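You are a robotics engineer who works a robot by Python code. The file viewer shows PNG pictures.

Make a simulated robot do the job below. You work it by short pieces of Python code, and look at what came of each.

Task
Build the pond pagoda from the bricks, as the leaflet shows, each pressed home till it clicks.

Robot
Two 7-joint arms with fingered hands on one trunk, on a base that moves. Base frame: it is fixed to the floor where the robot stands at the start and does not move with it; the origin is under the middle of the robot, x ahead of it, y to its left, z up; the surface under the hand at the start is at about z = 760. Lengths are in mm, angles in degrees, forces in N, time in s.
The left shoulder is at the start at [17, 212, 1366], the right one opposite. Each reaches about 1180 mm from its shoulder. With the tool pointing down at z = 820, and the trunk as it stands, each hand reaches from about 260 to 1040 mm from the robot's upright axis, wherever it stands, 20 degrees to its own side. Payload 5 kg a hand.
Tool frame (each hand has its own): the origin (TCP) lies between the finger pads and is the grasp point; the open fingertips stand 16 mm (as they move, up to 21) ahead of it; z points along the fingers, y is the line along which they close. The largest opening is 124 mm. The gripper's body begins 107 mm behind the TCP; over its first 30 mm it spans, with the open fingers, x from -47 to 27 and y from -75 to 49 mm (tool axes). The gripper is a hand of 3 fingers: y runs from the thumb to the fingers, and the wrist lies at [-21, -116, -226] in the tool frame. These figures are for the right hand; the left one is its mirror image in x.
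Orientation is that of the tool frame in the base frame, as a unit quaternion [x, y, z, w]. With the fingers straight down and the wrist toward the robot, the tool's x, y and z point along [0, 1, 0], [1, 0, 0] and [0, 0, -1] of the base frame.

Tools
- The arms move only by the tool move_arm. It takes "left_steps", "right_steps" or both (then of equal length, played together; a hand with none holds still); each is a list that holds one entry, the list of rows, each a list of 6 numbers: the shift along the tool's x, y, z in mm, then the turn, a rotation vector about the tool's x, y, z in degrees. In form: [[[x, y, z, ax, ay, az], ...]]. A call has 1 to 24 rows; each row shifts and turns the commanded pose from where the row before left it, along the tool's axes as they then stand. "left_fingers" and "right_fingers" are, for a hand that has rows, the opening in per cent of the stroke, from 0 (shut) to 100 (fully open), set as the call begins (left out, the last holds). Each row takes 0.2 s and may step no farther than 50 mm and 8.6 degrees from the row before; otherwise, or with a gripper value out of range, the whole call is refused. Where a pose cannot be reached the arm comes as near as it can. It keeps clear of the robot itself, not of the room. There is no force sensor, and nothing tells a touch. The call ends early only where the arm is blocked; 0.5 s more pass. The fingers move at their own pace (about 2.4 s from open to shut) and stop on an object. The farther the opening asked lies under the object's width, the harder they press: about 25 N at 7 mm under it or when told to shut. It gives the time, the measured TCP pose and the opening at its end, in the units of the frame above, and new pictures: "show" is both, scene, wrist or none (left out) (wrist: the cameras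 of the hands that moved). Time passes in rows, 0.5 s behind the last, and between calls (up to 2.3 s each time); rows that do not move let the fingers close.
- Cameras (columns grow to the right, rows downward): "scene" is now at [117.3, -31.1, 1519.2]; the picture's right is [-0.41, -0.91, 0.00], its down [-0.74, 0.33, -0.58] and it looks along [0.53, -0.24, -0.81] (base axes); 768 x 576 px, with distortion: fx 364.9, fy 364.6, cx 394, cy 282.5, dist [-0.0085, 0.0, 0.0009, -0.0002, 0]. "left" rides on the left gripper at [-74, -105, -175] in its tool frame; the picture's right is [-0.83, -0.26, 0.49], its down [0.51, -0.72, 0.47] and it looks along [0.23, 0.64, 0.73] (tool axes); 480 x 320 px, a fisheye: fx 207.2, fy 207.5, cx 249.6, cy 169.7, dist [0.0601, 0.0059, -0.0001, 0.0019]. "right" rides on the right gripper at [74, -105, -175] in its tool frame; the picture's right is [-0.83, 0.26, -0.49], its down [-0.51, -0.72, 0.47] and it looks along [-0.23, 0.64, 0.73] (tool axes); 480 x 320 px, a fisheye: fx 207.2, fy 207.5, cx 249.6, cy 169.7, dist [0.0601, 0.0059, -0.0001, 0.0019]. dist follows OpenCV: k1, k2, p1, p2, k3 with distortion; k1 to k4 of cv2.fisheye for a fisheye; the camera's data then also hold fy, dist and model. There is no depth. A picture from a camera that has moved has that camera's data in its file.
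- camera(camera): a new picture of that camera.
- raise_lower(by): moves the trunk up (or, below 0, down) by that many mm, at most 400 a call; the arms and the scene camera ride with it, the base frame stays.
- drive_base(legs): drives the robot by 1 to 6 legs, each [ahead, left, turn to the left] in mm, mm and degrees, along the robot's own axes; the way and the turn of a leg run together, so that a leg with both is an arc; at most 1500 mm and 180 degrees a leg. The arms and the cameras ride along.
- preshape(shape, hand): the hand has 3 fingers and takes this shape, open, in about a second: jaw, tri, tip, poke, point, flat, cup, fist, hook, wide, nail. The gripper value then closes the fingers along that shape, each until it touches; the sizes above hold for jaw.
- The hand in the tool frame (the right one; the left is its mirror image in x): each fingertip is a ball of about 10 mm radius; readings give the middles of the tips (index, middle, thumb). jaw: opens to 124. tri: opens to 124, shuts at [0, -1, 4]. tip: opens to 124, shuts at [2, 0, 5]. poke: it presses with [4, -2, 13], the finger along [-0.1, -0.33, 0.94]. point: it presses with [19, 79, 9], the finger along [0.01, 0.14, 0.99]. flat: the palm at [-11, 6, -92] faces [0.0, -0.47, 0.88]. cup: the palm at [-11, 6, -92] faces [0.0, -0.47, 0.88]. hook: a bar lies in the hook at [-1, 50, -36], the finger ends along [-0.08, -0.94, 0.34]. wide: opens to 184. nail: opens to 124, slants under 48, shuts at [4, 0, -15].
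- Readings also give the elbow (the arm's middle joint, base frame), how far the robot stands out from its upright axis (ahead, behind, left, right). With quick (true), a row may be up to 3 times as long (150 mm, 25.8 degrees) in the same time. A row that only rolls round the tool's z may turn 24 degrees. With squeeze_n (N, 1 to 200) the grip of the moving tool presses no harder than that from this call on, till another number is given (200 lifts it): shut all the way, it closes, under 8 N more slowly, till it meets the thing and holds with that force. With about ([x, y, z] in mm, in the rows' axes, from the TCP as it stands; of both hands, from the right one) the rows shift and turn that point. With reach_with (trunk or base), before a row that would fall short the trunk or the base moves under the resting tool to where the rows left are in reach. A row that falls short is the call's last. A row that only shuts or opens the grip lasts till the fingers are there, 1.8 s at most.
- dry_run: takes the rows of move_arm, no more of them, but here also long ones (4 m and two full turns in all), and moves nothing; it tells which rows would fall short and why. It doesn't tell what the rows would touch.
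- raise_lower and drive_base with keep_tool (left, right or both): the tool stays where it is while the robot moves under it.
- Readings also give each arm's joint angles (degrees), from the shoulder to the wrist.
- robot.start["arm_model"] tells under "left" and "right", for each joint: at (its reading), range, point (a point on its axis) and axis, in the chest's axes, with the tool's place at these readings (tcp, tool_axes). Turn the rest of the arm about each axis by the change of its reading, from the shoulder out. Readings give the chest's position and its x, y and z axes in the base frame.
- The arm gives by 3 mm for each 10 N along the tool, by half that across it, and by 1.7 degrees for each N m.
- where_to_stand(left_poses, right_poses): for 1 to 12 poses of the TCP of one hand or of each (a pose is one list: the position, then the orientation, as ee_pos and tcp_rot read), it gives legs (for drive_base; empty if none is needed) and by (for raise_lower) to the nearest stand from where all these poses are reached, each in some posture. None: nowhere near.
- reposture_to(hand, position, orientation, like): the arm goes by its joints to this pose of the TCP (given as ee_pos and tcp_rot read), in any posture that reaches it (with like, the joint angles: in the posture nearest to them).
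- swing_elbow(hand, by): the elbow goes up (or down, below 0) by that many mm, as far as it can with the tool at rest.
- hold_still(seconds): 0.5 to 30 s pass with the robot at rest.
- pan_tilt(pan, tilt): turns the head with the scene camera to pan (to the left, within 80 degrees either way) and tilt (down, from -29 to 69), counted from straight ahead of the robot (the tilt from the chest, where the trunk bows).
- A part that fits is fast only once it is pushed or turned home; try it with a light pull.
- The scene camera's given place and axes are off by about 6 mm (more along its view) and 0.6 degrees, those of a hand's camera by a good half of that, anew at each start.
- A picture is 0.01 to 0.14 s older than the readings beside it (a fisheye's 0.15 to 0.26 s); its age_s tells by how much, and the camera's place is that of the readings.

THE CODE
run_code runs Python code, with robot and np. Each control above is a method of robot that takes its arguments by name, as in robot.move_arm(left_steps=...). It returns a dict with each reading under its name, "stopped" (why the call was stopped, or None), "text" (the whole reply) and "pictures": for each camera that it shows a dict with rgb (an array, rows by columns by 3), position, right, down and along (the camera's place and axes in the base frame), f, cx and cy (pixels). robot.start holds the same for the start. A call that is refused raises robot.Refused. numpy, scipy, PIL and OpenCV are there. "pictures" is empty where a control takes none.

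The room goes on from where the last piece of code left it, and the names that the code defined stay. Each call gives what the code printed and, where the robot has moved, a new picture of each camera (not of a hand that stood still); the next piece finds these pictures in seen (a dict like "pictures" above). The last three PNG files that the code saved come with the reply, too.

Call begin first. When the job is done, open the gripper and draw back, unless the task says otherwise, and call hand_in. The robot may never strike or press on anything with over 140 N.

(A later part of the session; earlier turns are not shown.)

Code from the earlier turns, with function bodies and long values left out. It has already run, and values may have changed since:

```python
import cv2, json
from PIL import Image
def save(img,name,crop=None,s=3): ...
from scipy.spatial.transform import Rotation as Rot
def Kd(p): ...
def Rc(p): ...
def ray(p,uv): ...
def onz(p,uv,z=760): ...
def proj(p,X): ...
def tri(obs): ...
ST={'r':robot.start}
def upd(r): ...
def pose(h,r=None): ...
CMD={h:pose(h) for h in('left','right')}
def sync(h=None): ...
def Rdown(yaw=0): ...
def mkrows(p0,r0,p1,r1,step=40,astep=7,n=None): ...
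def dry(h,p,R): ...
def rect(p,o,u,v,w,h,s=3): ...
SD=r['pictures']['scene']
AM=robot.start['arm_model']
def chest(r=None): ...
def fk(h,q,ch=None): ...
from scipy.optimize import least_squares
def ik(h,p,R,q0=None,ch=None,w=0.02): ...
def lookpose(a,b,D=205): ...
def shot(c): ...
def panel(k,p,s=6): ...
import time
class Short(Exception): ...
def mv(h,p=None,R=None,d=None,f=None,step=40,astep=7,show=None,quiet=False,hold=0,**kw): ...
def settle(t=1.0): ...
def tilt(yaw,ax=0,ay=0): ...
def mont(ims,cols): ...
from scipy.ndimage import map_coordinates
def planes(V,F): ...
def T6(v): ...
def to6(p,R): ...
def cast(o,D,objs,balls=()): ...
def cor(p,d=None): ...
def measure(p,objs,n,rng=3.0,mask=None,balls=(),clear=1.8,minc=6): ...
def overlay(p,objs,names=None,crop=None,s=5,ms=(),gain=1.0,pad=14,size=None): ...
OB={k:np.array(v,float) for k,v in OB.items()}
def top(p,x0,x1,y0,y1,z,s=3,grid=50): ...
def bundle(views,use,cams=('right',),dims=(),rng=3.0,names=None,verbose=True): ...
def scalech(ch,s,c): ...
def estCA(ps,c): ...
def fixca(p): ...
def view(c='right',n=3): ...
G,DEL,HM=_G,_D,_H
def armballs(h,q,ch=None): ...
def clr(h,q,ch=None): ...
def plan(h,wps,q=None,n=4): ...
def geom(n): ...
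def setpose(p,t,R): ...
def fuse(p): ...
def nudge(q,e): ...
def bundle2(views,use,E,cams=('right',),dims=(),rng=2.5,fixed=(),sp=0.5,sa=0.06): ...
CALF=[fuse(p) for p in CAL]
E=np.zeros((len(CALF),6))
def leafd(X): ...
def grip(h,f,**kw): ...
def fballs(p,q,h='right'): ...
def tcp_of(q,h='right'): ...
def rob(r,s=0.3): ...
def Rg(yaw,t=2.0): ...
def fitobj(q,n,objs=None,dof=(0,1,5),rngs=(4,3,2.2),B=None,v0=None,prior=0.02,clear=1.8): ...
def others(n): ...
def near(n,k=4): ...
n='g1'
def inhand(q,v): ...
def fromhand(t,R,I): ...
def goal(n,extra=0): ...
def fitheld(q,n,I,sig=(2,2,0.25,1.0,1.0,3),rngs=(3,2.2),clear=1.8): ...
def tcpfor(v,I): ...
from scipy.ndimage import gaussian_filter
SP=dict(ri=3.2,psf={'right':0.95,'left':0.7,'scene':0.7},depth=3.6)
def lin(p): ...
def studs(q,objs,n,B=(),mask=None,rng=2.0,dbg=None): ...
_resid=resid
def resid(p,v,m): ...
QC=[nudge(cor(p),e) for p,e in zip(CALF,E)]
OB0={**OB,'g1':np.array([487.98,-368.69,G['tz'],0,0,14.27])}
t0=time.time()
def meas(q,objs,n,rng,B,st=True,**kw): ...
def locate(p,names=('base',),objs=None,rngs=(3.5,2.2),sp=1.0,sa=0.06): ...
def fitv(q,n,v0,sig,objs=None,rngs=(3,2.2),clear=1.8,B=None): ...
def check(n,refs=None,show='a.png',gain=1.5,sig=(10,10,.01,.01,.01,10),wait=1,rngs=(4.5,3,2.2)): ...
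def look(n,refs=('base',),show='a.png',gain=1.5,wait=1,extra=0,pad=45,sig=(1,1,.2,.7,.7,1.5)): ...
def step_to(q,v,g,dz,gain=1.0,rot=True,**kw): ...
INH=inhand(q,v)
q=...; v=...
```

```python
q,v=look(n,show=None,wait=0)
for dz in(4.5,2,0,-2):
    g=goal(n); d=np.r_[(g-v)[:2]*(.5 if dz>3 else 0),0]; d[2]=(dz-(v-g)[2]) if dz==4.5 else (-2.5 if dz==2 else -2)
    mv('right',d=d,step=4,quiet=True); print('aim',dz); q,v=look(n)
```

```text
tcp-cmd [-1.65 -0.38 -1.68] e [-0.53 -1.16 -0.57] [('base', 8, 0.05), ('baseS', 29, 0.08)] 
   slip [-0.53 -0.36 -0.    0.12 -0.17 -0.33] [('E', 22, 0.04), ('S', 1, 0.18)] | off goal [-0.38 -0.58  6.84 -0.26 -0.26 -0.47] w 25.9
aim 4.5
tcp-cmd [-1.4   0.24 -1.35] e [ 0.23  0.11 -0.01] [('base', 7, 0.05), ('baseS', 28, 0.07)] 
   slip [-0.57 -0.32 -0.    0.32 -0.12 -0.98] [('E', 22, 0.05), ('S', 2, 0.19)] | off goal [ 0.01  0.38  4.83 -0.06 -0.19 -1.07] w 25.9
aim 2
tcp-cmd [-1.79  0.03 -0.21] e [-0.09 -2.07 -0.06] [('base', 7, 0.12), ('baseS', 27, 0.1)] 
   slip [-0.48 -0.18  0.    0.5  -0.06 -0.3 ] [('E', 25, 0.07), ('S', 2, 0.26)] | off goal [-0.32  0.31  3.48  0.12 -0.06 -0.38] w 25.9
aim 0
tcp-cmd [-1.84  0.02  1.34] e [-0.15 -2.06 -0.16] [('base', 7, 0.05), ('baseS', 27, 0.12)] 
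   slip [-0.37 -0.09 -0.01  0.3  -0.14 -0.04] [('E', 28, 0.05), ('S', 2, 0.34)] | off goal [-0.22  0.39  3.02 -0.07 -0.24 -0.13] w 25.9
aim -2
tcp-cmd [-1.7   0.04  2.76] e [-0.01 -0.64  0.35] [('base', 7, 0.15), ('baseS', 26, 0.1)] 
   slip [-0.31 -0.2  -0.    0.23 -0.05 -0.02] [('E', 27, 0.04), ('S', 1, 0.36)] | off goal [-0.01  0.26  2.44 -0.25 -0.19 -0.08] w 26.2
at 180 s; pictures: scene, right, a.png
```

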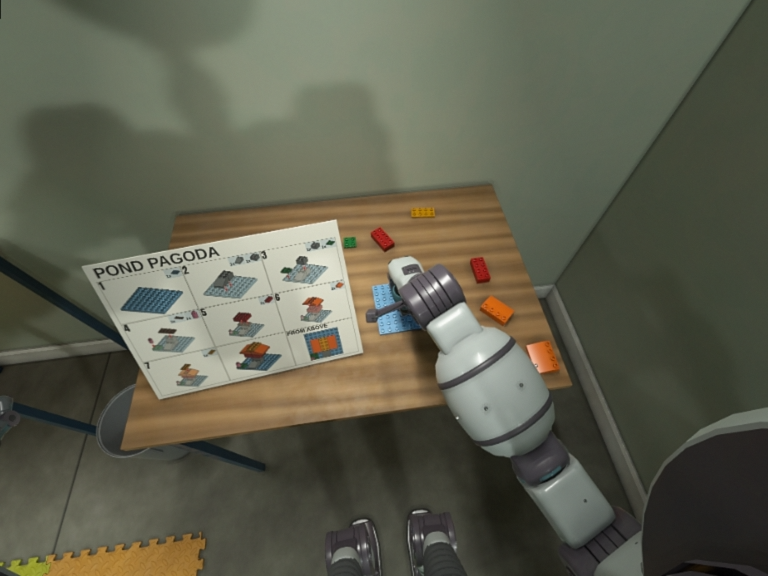

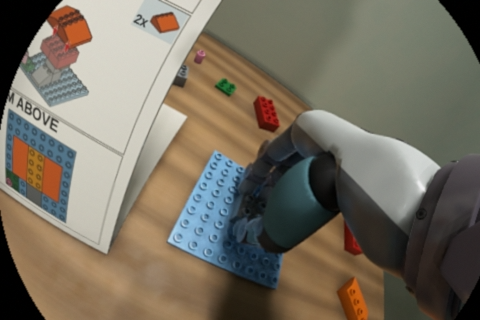

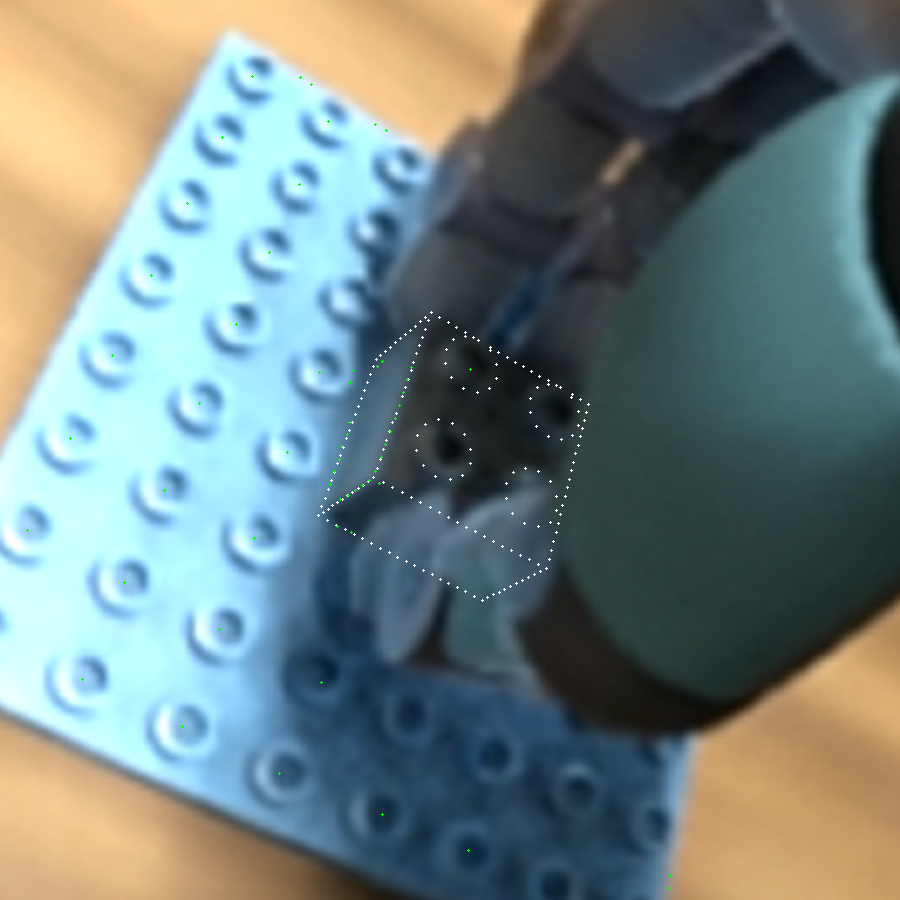

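```python
for i in range(4):
    mv('right',d=[0,0,-2],step=4,quiet=True); q,v=look(n); print(ST['r']['right_fingertips'])
    if (v-goal(n))[2]<0.2: break
```

```text
tcp-cmd [-1.68  0.12  4.33] e [ 0.   -0.67  0.37] [('base', 8, 0.21), ('baseS', 26, 0.09)] 
   slip [-0.21 -0.29 -0.    0.17 -0.05 -0.05] [('E', 26, 0.03), ('S', 1, 0.4)] | off goal [ 0.11  0.26  2.01 -0.3  -0.2  -0.11] w 25.9
[[13.4, 22.0, 5.3], [-12.1, 23.0, 3.8], [1.0, -24.3, 3.0]]
tcp-cmd [-1.6   0.18  5.88] e [-0.16 -0.62  0.51] [('base', 8, 0.2), ('baseS', 26, 0.13)] 
   slip [-0.13 -0.39  0.    0.11 -0.11 -0.12] [('E', 27, 0.05), ('S', 1, 0.26)] | off goal [ 0.23  0.25  1.57 -0.27 -0.13 -0.22] w 26.4
[[13.4, 22.0, 5.3], [-12.1, 23.0, 3.8], [1.0, -24.3, 3.0]]
tcp-cmd [-1.72 -0.08  7.93] e [-0.8  -0.9   0.06] [('base', 9, 0.16), ('baseS', 26, 0.11)] 
   slip [ 0.18 -0.41  0.02  0.14 -0.05 -0.43] [('E', 26, 0.05), ('S', 1, 0.12)] | off goal [ 0.45  0.05  1.63  0.02 -0.14 -0.44] w 26.5
[[13.4, 22.0, 5.3], [-12.1, 23.0, 3.8], [1.0, -24.3, 3.0]]
tcp-cmd [-1.64  0.12  9.45] e [-0.48 -1.2   0.48] [('base', 9, 0.09), ('baseS', 26, 0.11)] 
   slip [ 0.14 -0.56  0.02  0.33  0.03 -0.04] [('E', 26, 0.04), ('S', 1, 0.11)] | off goal [ 0.43  0.13  1.15  0.33  0.13 -0.16] w 26.8
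[[13.4, 22.0, 5.3], [-12.1, 23.0, 3.8], [1.0, -24.3, 3.0]]
at 185 s; pictures: scene, a.png
```

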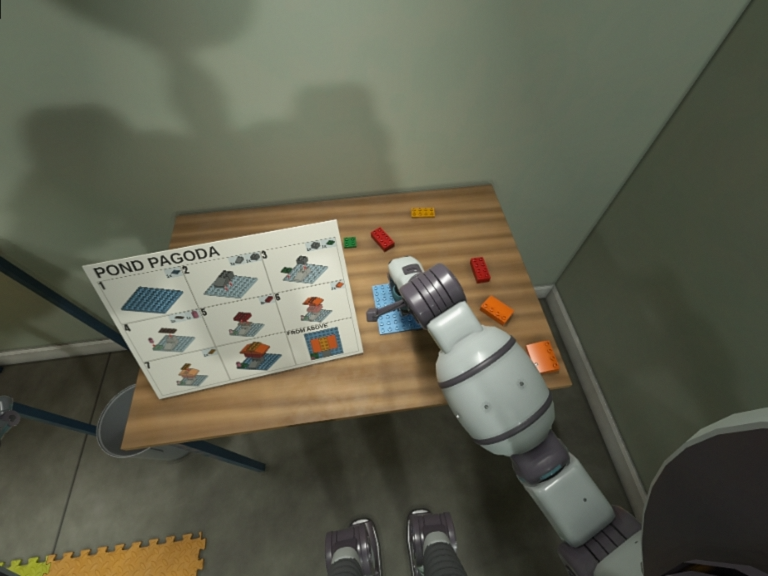

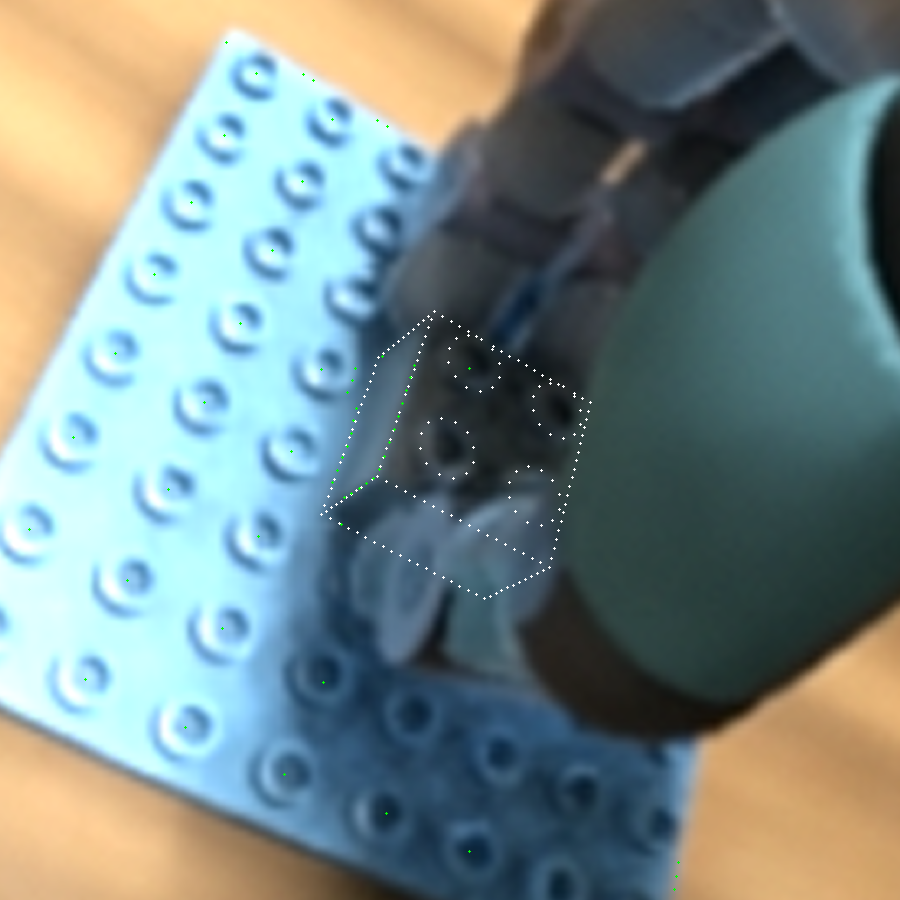

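```python
mv('right',d=[0,0,9.5],step=5,quiet=True); q,v=look(n,show=None)
grip('right',38); mv('right',d=[0,0,35],step=8)
OB[n]=goal(n)+[0,0,1.5,0,0,0]
def multifit(qs,n,v0=None,sig=(3,3,3,3,3,3),rngs=(3,2.2,2.2)):
    objs=dict(OB); v=np.array(OB[n] if v0 is None else v0,float); v0=v.copy(); sig=np.array(sig,float)
    for rng in rngs:
        objs[n]=v; M=[(q,m) for q in qs for m in meas(q,objs,n,rng,fballs(q,q,q['cam']) if q['cam']!='scene' else (),minc=4)]
        s=least_squares(lambda w:np.r_[rob(np.concatenate([resid(q,w,m)*(2 if 'si' in m else 1) for q,m in M]),.3)*2,(w-v0)/sig],v,max_nfev=20); v=s.x
    return v,M
def inspect(n,poses,refs=('base',),extra=0,show='a.png',pad=22,gain=1.3):
    qs=[]
    for p,R in poses:
        mv('right',p,R,quiet=True); settle(1); qs.append(locate(view(),refs)); print(qs[-1]['e'][:3],qs[-1]['stat'])
    v,M=multifit(qs,n); print(n,'off goal',v-goal(n,extra),[(len(m['w']),round(float(np.median(np.abs(resid(q,v,m)))),2)) for q,m in M])
    if show: Image.fromarray(np.hstack([overlay(q,{**OB,n:v},[n],size=600,pad=pad,gain=gain,ms=[m for qq,m in M if qq is q]) for q in qs])).save(show)
    return qs,v
IP=[([470,-285,835],tilt(0,-25,0)),([545,-300,835],tilt(75,-20,0))]
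plan('right',IP)
qs,v=inspect(n,IP)
```

```text
tcp-cmd [-1.73  0.25  0.51] e [-0.56 -0.33  0.13] [('base', 8, 0.18), ('baseS', 26, 0.12)] 
   slip [ 0.23 -0.57  0.02  0.38 -0.01 -0.11] [('E', 24, 0.04), ('S', 1, 0.15)] | off goal [ 0.51  0.15  1.72  0.03 -0.17 -0.22] w 26.3
right at [ 510.5 -235.9  821.8] err [-0.47  1.21 -0.4 ] aerr [-0.12  0.11 -0.01] w 47.2 j [6.8, 13.0, -22.0, 121.9, -4.8, -78.3, 24.3]
[ 470. -285.  835.] q [-12.  16. -17. 129. -21. -47.  33.] e 0.0 elb [-131. -484.  926.] end (134, 'fing', 'wall', 340, 'table', 167) worst (96, 'hand')
[ 545. -300.  835.] q [ 28.  49. -39. 101.  98. -48. -63.] e 0.0 elb [ 137. -706. 1065.] end (117, 'fing', 'wall', 219, 'table', 189) worst (117, 'fing')
[-0.83 -0.49  0.18] [('base', 120, 0.19), ('baseS', 12, 0.87)]
[ 2.15 -0.77 -0.  ] [('base', 83, 0.08), ('baseS', 40, 0.14)]
g1 off goal [-2.26 -0.55  2.37 -1.04  0.98  0.51] [(6, 1.35), (3, 0.65), (25, 0.06), (4, 0.04)]
at 196 s; pictures: scene, right, a.png
```

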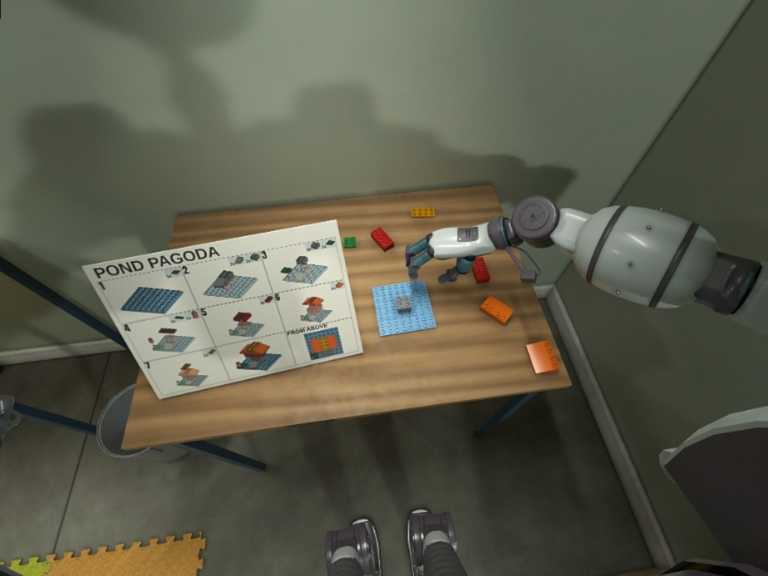

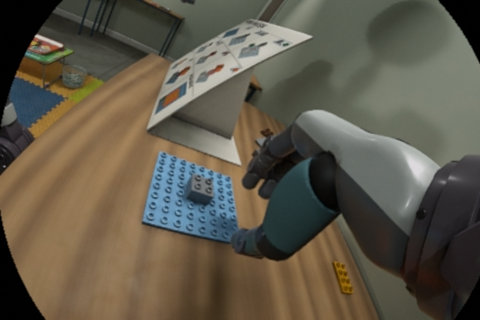

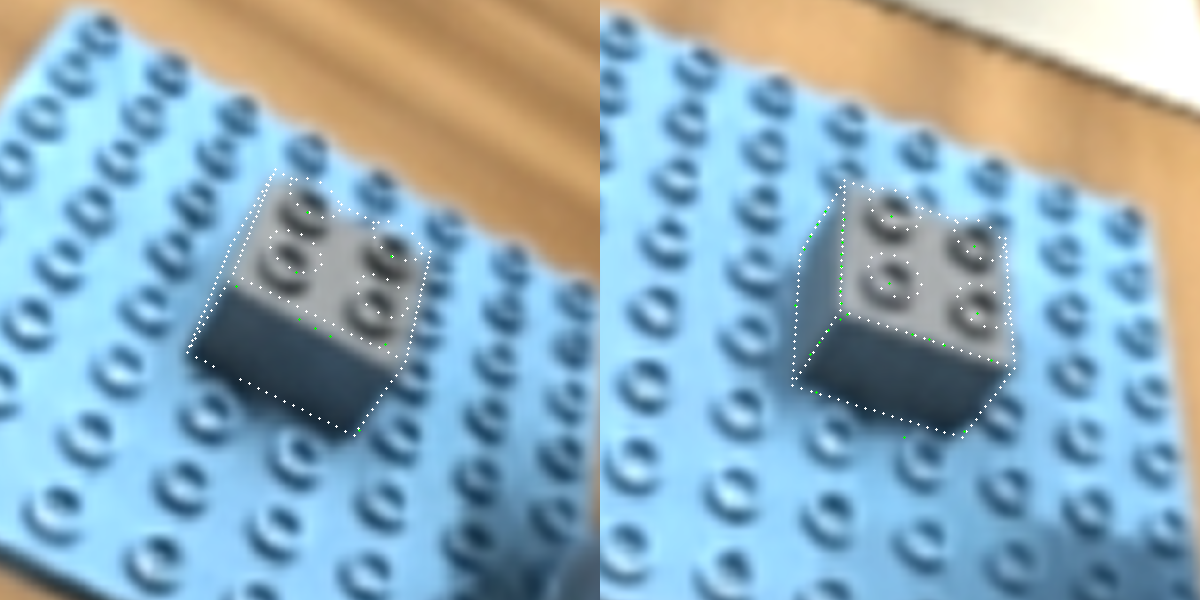

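```python
ATT=['g1']
def setbase(v):
    p0,R0_=T6(OB['base']); p1,R1=T6(v); dR=R1*R0_.inv()
    for k in ATT:
        p,R=T6(OB[k]); OB[k]=to6(p1+dR.apply(p-p0),dR*R)
    OB['base']=np.array(v,float)
def trackbase(p,objs=None,rngs=(7,4.5,3,2.2),thr=1.2):
    q=cor(fuse(p)); o=dict(objs or OB)
    v,ms,st=fitv(q,'base',OB['base'],(10,10,.3,.01,.01,5),objs=o,rngs=rngs,clear=1.0)
    d=v-OB['base']; v[2:5]=OB['base'][2:5]
    if np.abs(d[:2]).max()>thr or abs(d[5])>.25:
        print('   plate moved',d[[0,1,5]],st); setbase(v)
    return v
raw=[]
for q in qs:
    p=nudge(q,-q['e']); raw.append(p); print(trackbase(p))
def report(qs,n,extra=0,show='a.png',pad=22,gain=1.3,**kw):
    v,M=multifit(qs,n,**kw); print(n,'off goal',v-goal(n,extra),[(len(m['w']),round(float(np.median(np.abs(resid(q,v,m)))),2)) for q,m in M])
    if show: Image.fromarray(np.hstack([overlay(q,{**OB,n:v},[n],size=600,pad=pad,gain=gain,ms=[m for qq,m in M if qq is q]) for q in qs])).save(show)
    return v
qs=[locate(p) for p in raw]; print([(q['e'][:3],q['stat']) for q in qs])
v=report(qs,n)
```

```text
plate moved [0.37 0.51 0.31] [('E', 143, 0.08), ('S', 30, 0.45)]
[ 509.69 -237.31  761.51    0.      0.      2.06]
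   plate moved [-4.44  0.64 -0.02] [('E', 93, 0.07), ('S', 50, 0.09)]
[ 505.25 -236.67  761.51    0.      0.      2.04]
[(array([ 0.59,  0.75, -0.54]), [('base', 130, 0.04), ('baseS', 49, 0.08)]), (array([-0.02,  0.02,  0.32]), [('base', 87, 0.07), ('baseS', 50, 0.09)])]
g1 off goal [-0.15  0.31  2.23 -0.09  0.7  -0.23] [(9, 0.04), (4, 0.14), (31, 0.11), (4, 0.05)]
at 196 s; pictures: a.png
```

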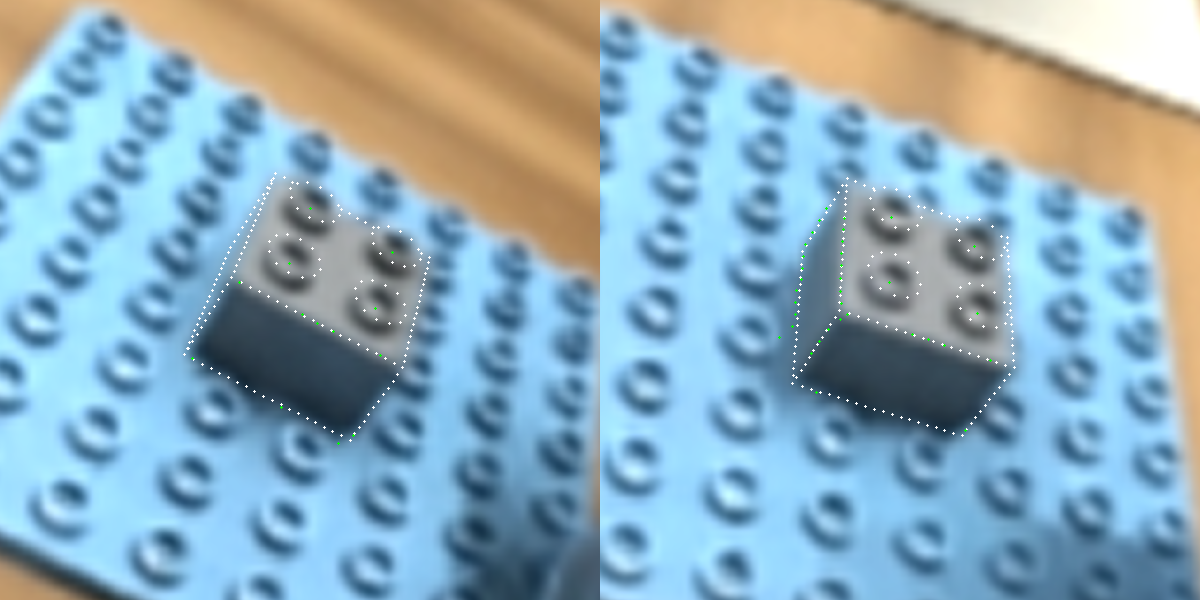

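```python
def coarse(q,v0):
    im=q['rgb'].astype(float); s=(im[...,2]-im[...,0])/(im.sum(2)+30)
    sc=np.where(s>0.03,1.,np.where((s<-0.06)&(im[...,1]>im[...,2]),-1.,0.))
    if q['cam'] in HM: sc[HM[q['cam']]]=0
    V=geom('base')[0]; X=np.concatenate([np.linspace(V[a],V[b],6) for f in geom('base')[1] for a,b in zip(f,f[1:]+f[:1])])
    sc=cv2.resize(sc.astype(np.float32),None,fx=2,fy=2,interpolation=cv2.INTER_LINEAR)
    def score(v):
        t,R=T6(v); uv=proj(q,R.apply(X)+t); m=np.zeros(sc.shape,np.uint8)
        cv2.fillConvexPoly(m,cv2.convexHull(np.round((uv*2+.5)*16).astype(np.int32)),1,shift=4); return sc[m>0].sum()
    v=np.array(v0,float); b=score(v)
    for st in(8,4,2,1,.5):
        for it in range(8):
            c=[(score(v+d),d) for d in[np.eye(6)[i]*sg*st*(.6 if i==5 else 1) for i in(0,1,5) for sg in(1,-1)]]; s_,d=max(c,key=lambda z:z[0])
            if s_<=b: break
            b=s_; v=v+d
    return v
def trackbase(p,objs=None,thr=1.3):
    q=cor(fuse(p)); lin(q); o=dict(objs or OB); out=[]
    def tryv(v0):
        v,ms,st=fitv(q,'base',v0,(10,10,.4,.01,.01,5),objs=o,rngs=(3.2,2.2),clear=1.4)
        good=sum((np.abs(resid(q,v,m)).reshape(-1,2).max(1)<.35).sum() for m in ms if 'si' in m); tot=sum(len(m['w']) for m in ms if 'si' in m)
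        return good,tot,v,st
    g=tryv(OB['base'])
    if g[0]<12 or g[0]<.6*g[1]:
        g2=tryv(coarse(q,OB['base']))
        if g2[0]>g[0]: g=g2
    v=g[2]; d=v-OB['base']; v[2:5]=OB['base'][2:5]
    if g[0]<8: print('   PLATE NOT FOUND WELL',g[:2],d); return None
    if np.abs(d[:2]).max()>thr or abs(d[5])>.3:
        print('   plate moved',d[[0,1,5]],g[:2]); setbase(v)
    return v
def loc(p,refs=('base',),objs=None):
    trackbase(p,objs)
    if objs is not None: objs={**objs,**{k:OB[k] for k in ['base']+ATT}}
    return locate(p,refs,objs)
OB['g1']=goal('g1')+[0,0,2.2,0,0,0]
mv('right',[505,-260,860],Rdown(0))
r=upd(robot.preshape(shape='poke',hand='right')); r=settle(1); print(r['right_fingertips'],r['right_width'])
PK=np.array([4,-2,13.])
mv('right',goal('g1')[:3]+[0,0,19.2+20]-Rdown(0).apply(PK),Rdown(0),step=15); settle(1)
p=view(); q=loc(p); t,R=tcp_of(q); print(t-CMD['right'][0],q['stat'])
im=overlay(q,OB,['g1'],size=900,pad=50,gain=1.5); Image.fromarray(im).save('a.png'); print(proj(q,t+R.apply(ST['r']['right_fingertips'][0])))
```

```text
right at [ 504.6 -261.1  860.1] err [-0.4 -1.1  0.1] aerr [-0.24  0.08  0.16] w 47.2 j [28.8, 40.7, -49.1, 126.1, 9.8, -83.4, 58.7]
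[[4.2, 0.9, 3.4], [-12.3, -3.9, -56.0], [8.3, -5.5, -50.4]] 0.0
right at [ 506.3 -238.6  818.4] err [-0.95  2.07 -1.71] aerr [-0.32  0.    0.16] w 0.0 j [27.4, 37.7, -51.1, 121.8, 5.8, -80.6, 59.1]
[-1.73  1.29 -1.83] [('base', 10, 0.06), ('baseS', 37, 0.13)]
[[247.02 207.99]]
at 205 s; pictures: scene, right, a.png
```

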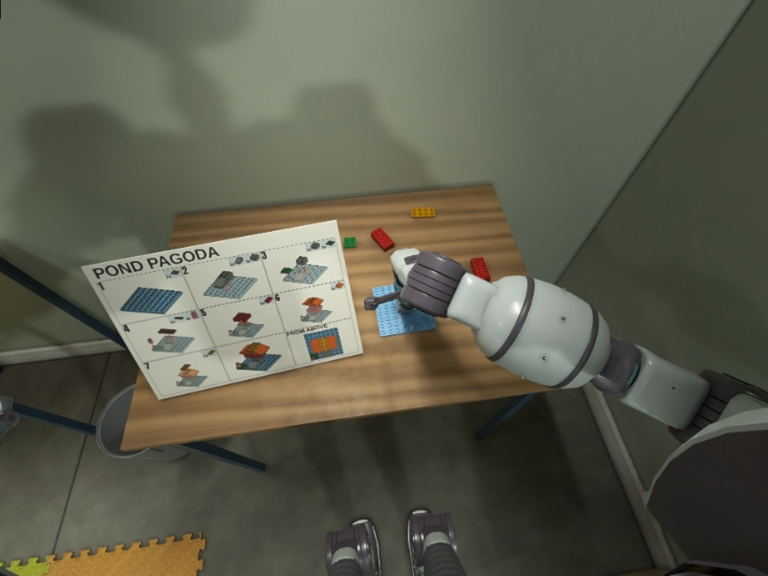

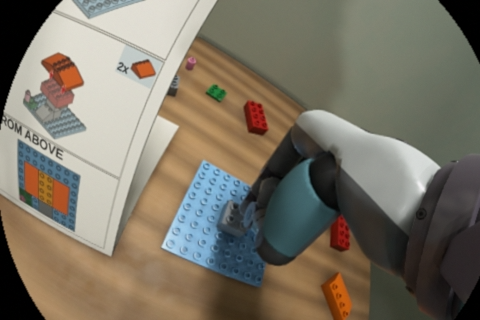

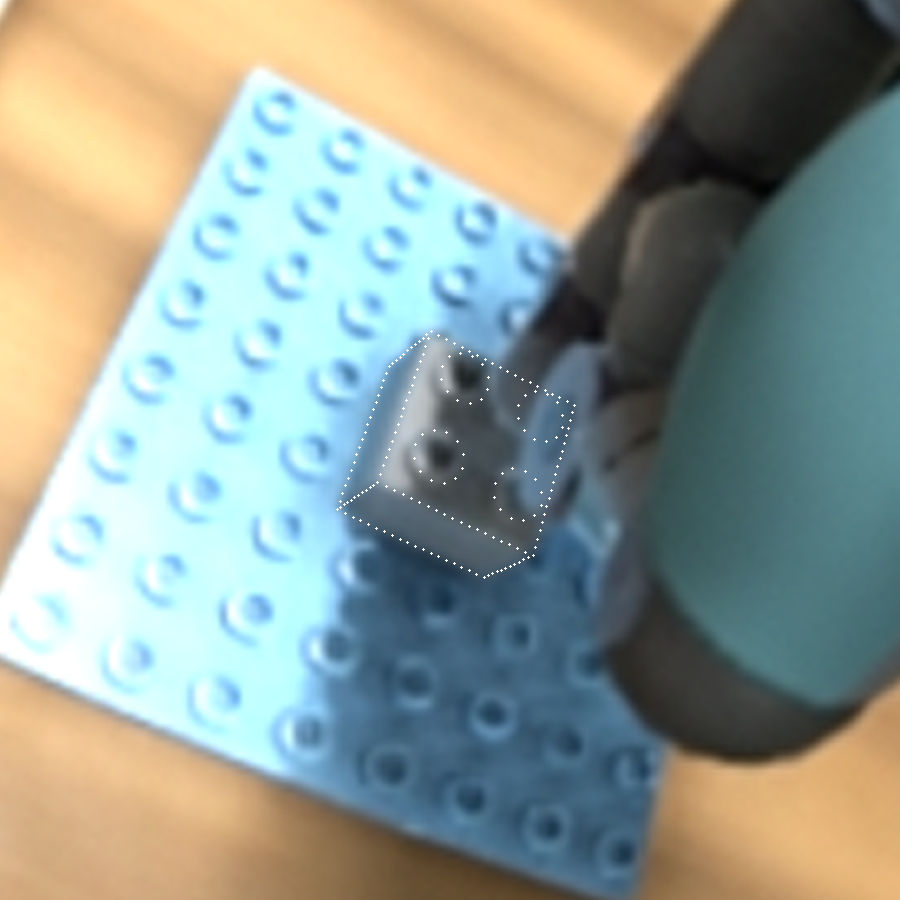

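```python
def zof(q,n,extra=0):
    g=goal(n,extra); v0=g.copy(); v0[2]=OB[n][2]
    v,ms,st=fitv(q,n,v0,(.1,.1,4,.3,.3,.3),rngs=(3,2.2)); return v-g,st,ms
BALL=np.array([4.2,0.5,3.8])
err=t-CMD['right'][0]; tgt=goal('g1')[:3]-Rdown(0).apply(BALL); tgt[2]=810
mv('right',tgt-err,step=6); settle(1); q=loc(view()); t,R=tcp_of(q); err=t-CMD['right'][0]; print(t-tgt,zof(q,'g1')[:2])
mv('right',tgt-err+[0,0,-3],step=6,quiet=True)
for i in range(7):
    settle(.7); q=loc(view(n=2)); t,R=tcp_of(q); d,st,ms=zof(q,'g1'); F=(t-CMD['right'][0]-err)[2]*3.33
    print('tcp',t,'F',round(F),'brick',d,st,ST['r']['right_fingertips'][0])
    if d[2]<.5 or i==6: break
    mv('right',d=[0,0,-3],step=4,quiet=True)
Image.fromarray(overlay(q,{**OB,'g1':goal('g1')+d},['g1'],size=900,pad=40,gain=1.5,ms=ms)).save('a.png')
```

```text
right at [ 506.2 -241.9  809.6] err [-0.28  0.26 -2.23] aerr [-0.32  0.16  0.16] w 0.0 j [26.8, 37.8, -51.1, 121.1, 5.4, -79.5, 59.2]
[ 0.46 -0.95 -0.03] (array([ 0.04,  0.08,  1.81, -0.19,  0.15,  0.07]), [('E', 46, 0.07)])
tcp [ 504.49 -240.66  807.7 ] F 2 brick [ 0.06  0.11  1.83 -0.21  0.16  0.04] [('E', 47, 0.07)] [4.2, 0.9, 3.4]
tcp [ 504.36 -240.67  804.84] F 3 brick [ 0.05  0.09  1.78 -0.18  0.13 -0.06] [('E', 46, 0.1)] [4.2, 0.9, 3.4]
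tcp [ 503.36 -240.97  802.06] F 4 brick [ 0.03  0.05  1.61 -0.13  0.07 -0.04] [('E', 48, 0.09)] [5.2, 0.7, 3.9]
   plate moved [ 1.34 -1.06  0.16] (np.int64(30), 35)
tcp [ 504.6  -241.41  802.26] F 14 brick [ 0.06  0.11  1.21 -0.28  0.16 -0.11] [('E', 50, 0.12)] [4.1, 0.6, 4.4]
   plate moved [0.11 1.71 0.11] (np.int64(29), 36)
tcp [ 505.27 -239.61  801.56] F 22 brick [ 0.06  0.12  0.67 -0.3   0.16 -0.11] [('E', 48, 0.14)] [4.1, 0.6, 4.4]
tcp [ 504.51 -240.21  799.92] F 26 brick [ 0.01  0.02 -0.61 -0.03 -0.02 -0.03] [('E', 39, 0.08)] [5.0, -0.2, 4.0]
at 214 s; pictures: scene, right, a.png
```

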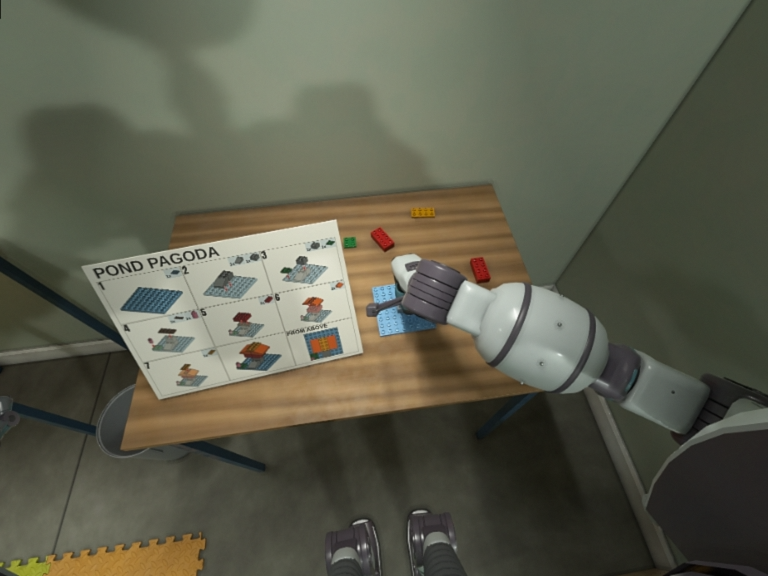

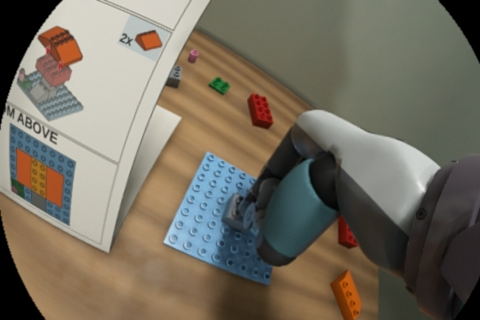

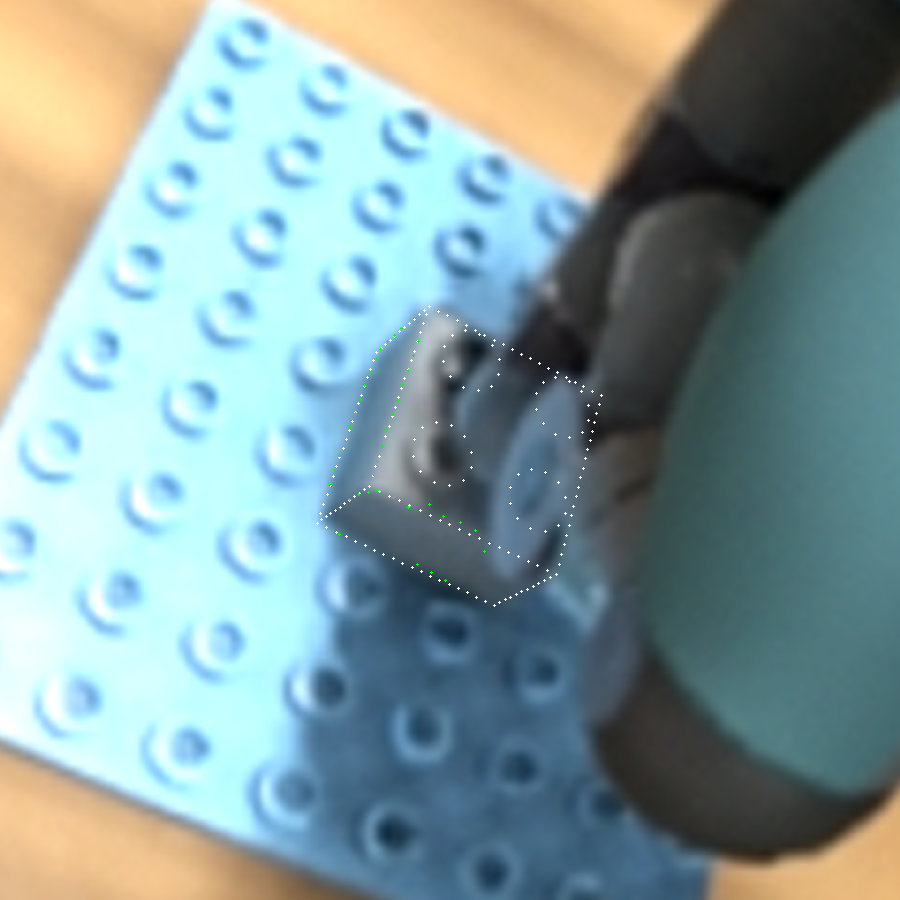

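```python
mv('right',d=[0,0,-3],step=4,quiet=True); settle(.5); q=loc(view(n=2)); t,R=tcp_of(q); print(t,zof(q,'g1')[:2])
mv('right',d=[0,0,20],step=7,quiet=True); mv('right',d=[0,0,30],quiet=True)
OB['g1']=goal('g1')
def inspect(n,poses,refs=('base',),extra=0,**kw):
    ps=[]
    for p,R in poses:
        mv('right',p,R,quiet=True); settle(1); ps.append(view())
    for p in ps: trackbase(p,thr=2)
    qs=[locate(p,refs) for p in ps]; print([(q['e'][:3],q['stat']) for q in qs])
    return qs,[report(qs,k,extra,**kw) for k in ([n] if isinstance(n,str) else n)]
qs,v=inspect('g1',IP)
```

```text
[ 504.83 -240.39  800.27] (array([ 0.  ,  0.02, -0.52,  0.01, -0.03, -0.07]), [('E', 40, 0.09)])
   plate moved [ 2.17 -0.09  0.07] (np.int64(51), 51)
[(array([ 0.41, -0.45,  0.08]), [('base', 139, 0.06), ('baseS', 53, 0.1)]), (array([ 0.01,  0.07, -0.22]), [('base', 95, 0.06), ('baseS', 51, 0.08)])]
g1 off goal [-0.11 -0.01  0.05 -0.08  0.15  0.4 ] [(8, 0.09), (4, 0.08), (26, 0.09), (4, 0.12)]
at 225 s; pictures: scene, right, a.png
```

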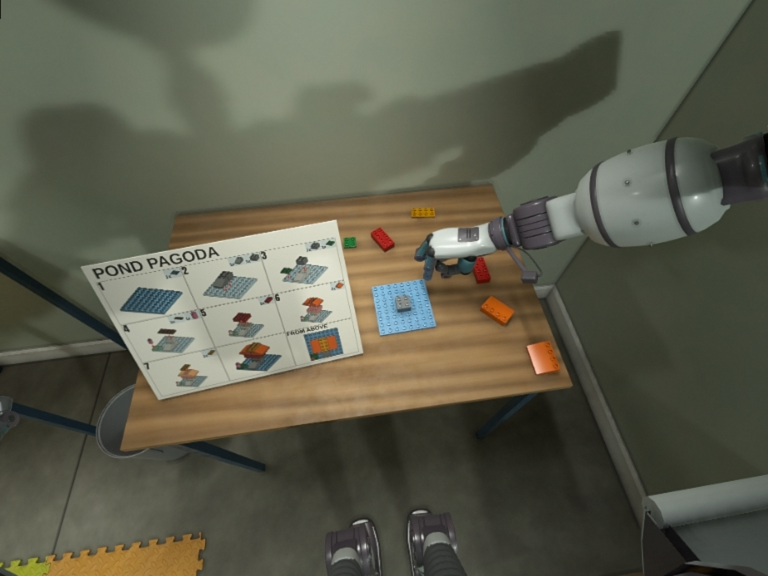

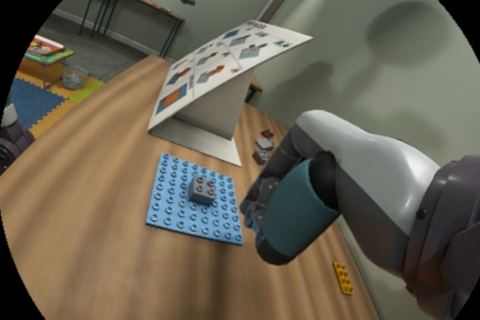

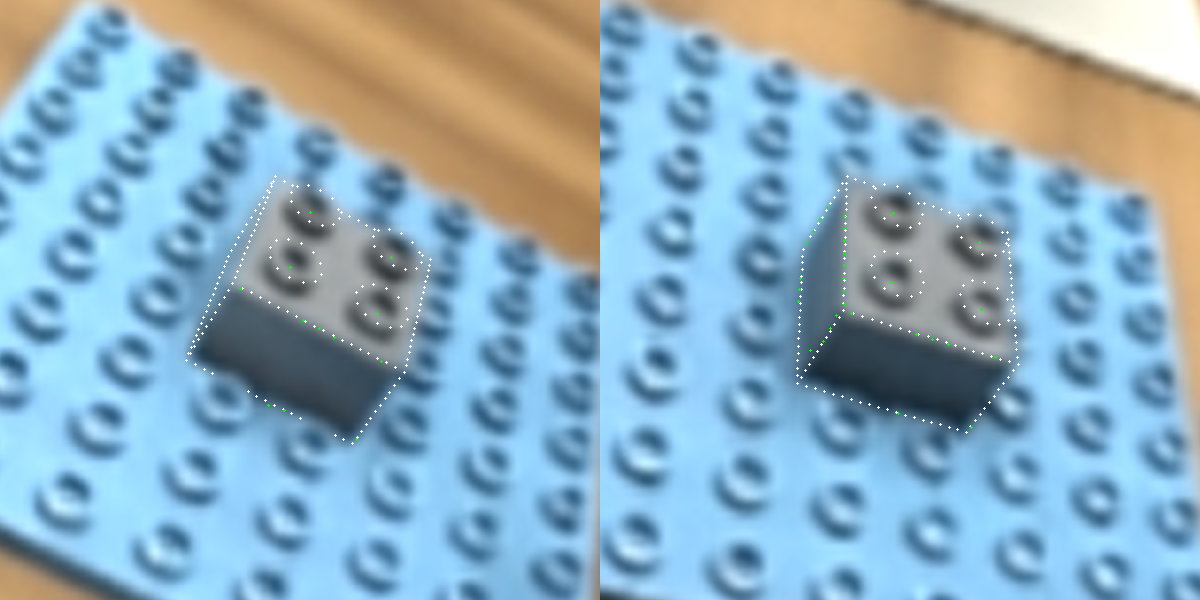

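```python
print(ST['r']['right_joint angles'],ST['r']['right_elbow'],clr('right',ST['r']['right_joint angles']))
def ik_elb(h,p,R,ez,ch=None,q0=None):
    ch=ch or chest(); rg=np.array(AM[h]['range']); q0=np.array(q0 if q0 is not None else [50,30,-45,70,80,-70,-60.])
    def f(q):
        T,A,pts=fk(h,q,ch); return np.r_[T-p,np.degrees((A*R.inv()).as_rotvec())*5,.3*(pts[3][2]-ez),.002*(q-q0)]
    s=least_squares(f,np.clip(q0,rg[:,0]+.1,rg[:,1]-.1),bounds=(rg[:,0],rg[:,1])); return s.x,np.linalg.norm(s.fun[:6]),fk(h,s.x,ch)[2]
c0,A0=chest()
for sh in([0,0,0],[30,-130,0]):
    ch=(c0+sh,A0)
    for nm,p,yaw in[('gs',[693,29,780],118.4),('gs hi',[693,29,840],118.4),('g2',[657,-57,780],116),('brown',[727,122,765],143),('brownL',[727,122,765],53),('pink',[740,-53,780],70),('green',[714,-128,765],89)]:
        for ez in(1080,1220):
            q_,e,pts=ik_elb('right',np.array(p),Rdown(yaw),ez,ch); print(sh,nm,q_.round(),round(e,1),pts[3].round(),clr('right',q_,ch))
```

```text
[97.0, 52.5, -134.4, 101.8, 18.9, 18.8, 44.4] [319.3, -720.4, 1327.5] (116, 'fing', 'wall', 205, 'table', 190)
[0, 0, 0] gs [ 59.  -8. -38.  39.  60. -85. -92.] 0.0 [ 381. -267. 1080.] (-25, 'fore', 'wall', 70, 'table', 187)
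[0, 0, 0] gs [  84.   -3. -119.   39.  145.  -58.  -99.] 0.0 [ 461. -301. 1220.] (33, 'fore', 'wall', 70, 'table', 187)
[0, 0, 0] gs hi [ 59.  -6. -39.  48.  62. -89. -85.] 0.0 [ 385. -287. 1080.] (-1, 'fore', 'wall', 70, 'table', 231)
[0, 0, 0] gs hi [  83.    3. -101.   48.  124.  -62.  -87.] 0.0 [ 464. -347. 1220.] (63, 'fore', 'wall', 70, 'table', 248)
[0, 0, 0] g2 [ 61.  12. -64.  61.  86. -75. -81.] 0.0 [ 386. -424. 1080.] (41, 'fing', 'wall', 110, 'table', 188)
[0, 0, 0] g2 [  83.   13. -110.   61.  130.  -52.  -89.] 0.0 [ 458. -431. 1220.] (41, 'fing', 'wall', 110, 'table', 187)
[0, 0, 0] brown [  66.  -23.  -16.   17.   34.  -85. -120.] 61.3 [ 390. -160. 1155.] (-13, 'fore', 'wall', 75, 'table', 196)
[0, 0, 0] brown [  73.  -23.  -40.    7.   61.  -80. -122.] 59.8 [ 402. -148. 1193.] (9, 'fore', 'wall', 72, 'table', 199)
[0, 0, 0] brownL [ 62.  -1. -71.  54.  49. -44.  -1.] 0.0 [ 389. -310. 1080.] (-74, 'fore', 'wall', 97, 'table', 173)
[0, 0, 0] brownL [  84.   -3. -119.   54.   80.  -22.   18.] 0.0 [ 460. -296. 1220.] (-19, 'fore', 'wall', 97, 'table', 173)
[0, 0, 0] pink [ 61.  15. -65.  63.  71. -51. -36.] 0.0 [ 382. -445. 1080.] (70, 'fore', 'wall', 101, 'table', 188)
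[0, 0, 0] pink [  83.   16. -110.   63.  109.  -28.  -36.] 0.0 [ 454. -451. 1220.] (73, 'cam', 'wall', 101, 'table', 188)
[0, 0, 0] green [ 60.  19. -63.  62.  85. -61. -63.] 0.0 [ 371. -483. 1080.] (119, 'fing', 'wall', 104, 'table', 173)
[0, 0, 0] green [  83.   20. -111.   62.  129.  -38.  -72.] 0.0 [ 445. -490. 1220.] (119, 'fing', 'wall', 104, 'table', 173)
[30, -130, 0] gs [ 59. -23. -21.  29.  39. -81. -93.] 7.5 [ 386. -287. 1106.] (-13, 'fore', 'wall', 79, 'table', 189)
[30, -130, 0] gs [  83.  -20. -135.   24.  164.  -58. -100.] 2.3 [ 452. -301. 1212.] (28, 'fore', 'wall', 73, 'table', 189)
[30, -130, 0] gs hi [ 58. -23. -20.  39.  37. -89. -88.] 3.7 [ 381. -288. 1098.] (3, 'fore', 'wall', 74, 'table', 238)
[30, -130, 0] gs hi [  83.  -11. -105.   37.  128.  -61.  -85.] 0.0 [ 476. -359. 1220.] (67, 'fore', 'wall', 70, 'table', 248)
[30, -130, 0] g2 [ 61.   1. -67.  55.  83. -71. -75.] 0.0 [ 421. -463. 1080.] (41, 'fing', 'wall', 110, 'table', 188)
[30, -130, 0] g2 [  84.    1. -114.   55.  133.  -48.  -84.] 0.0 [ 493. -461. 1220.] (41, 'fing', 'wall', 110, 'table', 188)
[30, -130, 0] brown [  70.  -23.  -71.   19.   88.  -71. -110.] 92.6 [ 413. -268. 1165.] (-7, 'fore', 'wall', 101, 'table', 202)
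[30, -130, 0] brown [  75.  -23.  -97.   18.  117.  -67. -111.] 92.0 [ 422. -266. 1185.] (4, 'fore', 'wall', 98, 'table', 206)
[30, -130, 0] brownL [ 56. -21. -50.  37.  29. -46.  -9.] 0.0 [ 366. -289. 1080.] (-80, 'fore', 'wall', 97, 'table', 173)
[30, -130, 0] brownL [  83.  -21. -131.   37.  100.  -21.   13.] 0.0 [ 448. -287. 1220.] (-21, 'fore', 'wall', 97, 'table', 173)
[30, -130, 0] pink [ 62.   4. -69.  59.  64. -49. -26.] 0.0 [ 422. -488. 1080.] (73, 'cam', 'wall', 101, 'table', 188)
[30, -130, 0] pink [  84.    4. -113.   59.  102.  -25.  -22.] 0.0 [ 494. -484. 1220.] (73, 'cam', 'wall', 101, 'table', 188)
[30, -130, 0] green [ 61.  11. -70.  61.  81. -56. -53.] 0.0 [ 418. -542. 1080.] (119, 'fing', 'wall', 104, 'table', 173)
[30, -130, 0] green [  84.   10. -114.   61.  126.  -32.  -61.] 0.0 [ 492. -536. 1220.] (119, 'fing', 'wall', 104, 'table', 173)
at 225 s; pictures: none, as the robot has not moved
```

```python
print(SD['position'],SD['along'])
print('toe',onz(SD,(365,426),30),'shin',onz(SD,(340,487),330),'knee',onz(SD,(345,497),500))
for z in(760,900,1000,1100,1200,1300): print(z,onz(SD,(392,532),z))
def ch_at(x,y,hd):
    Rz=Rot.from_euler('z',hd,degrees=True); return np.array([x,y,0])+Rz.apply([-6,0,1371.]),(Rz*Rot.from_euler('y',10,degrees=True)).as_matrix()
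def best_post(h,p,R,ch):
    out=[]; sg=1 if h=='right' else -1
    for ez in(1100,1200,1300,1380):
        for q0 in([60,20,-70,60,90,-70,-60.],[80,20,-110,60,-30,40,60.],[80,20,-110,60,30,-40,60.]):
            q_,e,pts=ik_elb(h,np.array(p,float),R,ez,ch,q0)
            rg=np.array(AM[h]['range']); mg=np.minimum(q_-rg[:,0],rg[:,1]-q_).min()
            if e<.5 and mg>6: out.append((clr(h,q_,ch),q_.round(),pts[3].round()))
    return max(out,key=lambda z:z[0][0]) if out else None
t0=time.time()
for h,nm,p,yaw,stands in[('right','gs',[693,29,780],118.4,[(-8,-145,0),(70,-145,0),(70,-145,15),(60,-50,15)]),('right','brown',[727,122,765],143,[(70,-50,0),(70,-50,20),(70,50,20)]),
   ('left','gs',[693,29,780],-61.6,[(-8,-145,0),(70,-145,0),(70,0,0),(70,100,-15)]),('left','brown',[727,122,765],-37,[(70,-145,0),(70,50,0),(70,200,-15)])]:
    for s_ in stands: print(h,nm,s_,best_post(h,p,Rdown(yaw),ch_at(*s_)))
print(time.time()-t0)
```

```text
[ 106.3   -0.  1502. ] [ 0.36 -0.   -0.93]
toe [101.08 108.89  30.  ] shin [-59.08 152.99 330.  ] knee [-56.32 117.67 500.  ]
760 [-67.15   3.45 760.  ]
900 [-34.42   2.8  900.  ]
1000 [ -11.05    2.34 1000.  ]
1100 [  12.33    1.87 1100.  ]
1200 [  35.7     1.41 1200.  ]
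1300 [  59.08    0.94 1300.  ]
right gs (-8, -145, 0) ((28, 'fore', 'wall', 70, 'table', 187), array([  81.,   -2., -109.,   38.,  134.,  -61.,  -96.]), array([ 453., -307., 1200.]))
right gs (70, -145, 0) ((80, 'fore', 'wall', 70, 'table', 187), array([  95.,   -2., -138.,   62.,  -14.,   41.,   77.]), array([ 557., -319., 1300.]))
right gs (70, -145, 15) ((101, 'fore', 'wall', 70, 'table', 187), array([  95.,   19., -131.,   74.,  152.,  -34.,  -93.]), array([ 613., -356., 1300.]))
right gs (60, -50, 15) ((94, 'fore', 'wall', 70, 'table', 187), array([  94.,   29., -129.,   79.,  147.,  -37.,  -95.]), array([ 594., -345., 1300.]))
right brown (70, -50, 0) ((65, 'fore', 'wall', 5, 'table', 172), array([  81.,   -7., -117.,   34.,  138.,  -73., -116.]), array([ 524., -170., 1200.]))
right brown (70, -50, 20) ((98, 'fore', 'wall', 5, 'table', 172), array([  79.,   23., -103.,   59.,  125.,  -64., -103.]), array([ 605., -248., 1200.]))
right brown (70, 50, 20) ((106, 'fing', 'wall', 5, 'table', 172), array([  95.,   26., -135.,   68.,  155.,  -53., -120.]), array([ 629., -174., 1300.]))
left gs (-8, -145, 0) ((10, 'fore', 'wall', 139, 'table', 188), array([  93.,   38., -128.,   81.,  133.,  -16.,  -55.]), array([ 393.,  341., 1300.]))
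left gs (70, -145, 0) ((19, 'fore', 'wall', 139, 'table', 188), array([  93.,   45., -126.,   94.,  100.,  -13.,  -26.]), array([ 435.,  387., 1300.]))
left gs (70, 0, 0) ((34, 'fore', 'wall', 139, 'table', 188), array([  94.,   31., -129.,   94.,   61.,  -13.,   24.]), array([ 503.,  434., 1300.]))
left gs (70, 100, -15) ((42, 'cam', 'wall', 139, 'table', 188), array([  93.,   38., -128.,   99.,   32.,  -19.,   59.]), array([ 584.,  464., 1300.]))
left brown (70, -145, 0) ((6, 'fore', 'wall', 84, 'table', 173), array([  92.,   50., -128.,   92.,   49.,  -11.,   40.]), array([ 407.,  415., 1300.]))
left brown (70, 50, 0) ((28, 'fore', 'wall', 84, 'table', 173), array([  94.,   32., -131.,   94.,   24.,  -23.,   79.]), array([ 500.,  490., 1300.]))
left brown (70, 200, -15) ((51, 'fore', 'wall', 84, 'table', 173), array([  94.,   33., -132.,   97.,   20.,  -34.,   94.]), array([ 597.,  522., 1300.]))
19.755773544311523
at 225 s; pictures: none, as the robot has not moved
```

```python
plan('right',[([650,-330,890],Rdown(95))])
mv('right',[650,-330,890],Rdown(95)); print(ST['r']['right_elbow'])
x,y,hd=ST['r']['robot x, y, heading']; d=Rot.from_euler('z',-hd,degrees=True).apply([70-x,-100-y,0])
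r=upd(robot.drive_base(legs=[[float(d[0]),float(d[1]),0],[0,0,20-hd]],keep_tool='right')); sync(); print(r['text'])
r=upd(robot.pan_tilt(pan=-22,tilt=58))
```

```text
[ 650. -330.  890.] q [ 113.   34. -147.   86.  -10.   36.   75.] e 0.0 elb [ 414. -604. 1430.] end (162, 'fing', 'wall', 156, 'table', 297) worst (126, 'fing')
right at [ 647.8 -329.4  887.6] err [-2.2  0.6 -2.4] aerr [-0.11 -0.    0.04] w 0.0 j [112.5, 33.5, -146.6, 85.3, -10.7, 36.5, 75.8]
[413.0, -604.8, 1429.2]
t: 231.8
left_ee_pos: [177.2, 519.4, 949.4]
left_tcp_rot: [0.416, 0.883, 0.197, 0.092]
left_width: 0.0
left_shape: fist
left_fingertips: [[-7.6, -5.6, -68.6], [14.0, -8.0, -69.6], [-26.9, 20.0, -23.1]]
left_joint angles: [-58.3, 36.9, 39.2, 137.6, 0.4, -30.3, 58.6]
left_elbow: [-403.1, 280.0, 1203.3]
right_ee_pos: [647.3, -333.7, 888.2]
right_tcp_rot: [-0.041, 0.999, 0.0, 0.0]
right_width: 0.0
right_shape: poke
right_fingertips: [[4.3, 0.9, 4.5], [-12.6, -3.8, -57.2], [8.6, -4.0, -50.4]]
right_joint angles: [121.4, 78.6, -147.8, 108.0, -50.9, 35.4, 99.7]
right_elbow: [421.1, -694.1, 1380.3]
trunk travel left (down, up): [-550.0, 14.0]
robot x, y, heading: [68.3, -100.7, 19.5]
stands out: [512.0, 402.0, 628.0, 761.0]
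chest position: [66.3, -101.5, 1369.4]
chest axes: [[0.9268, 0.3316, -0.176], [-0.3369, 0.9415, -0.0001], [0.1657, 0.0593, 0.9844]]
head pan, tilt: [-8.1, 58.1]
at 233 s; pictures: scene, right, left
```

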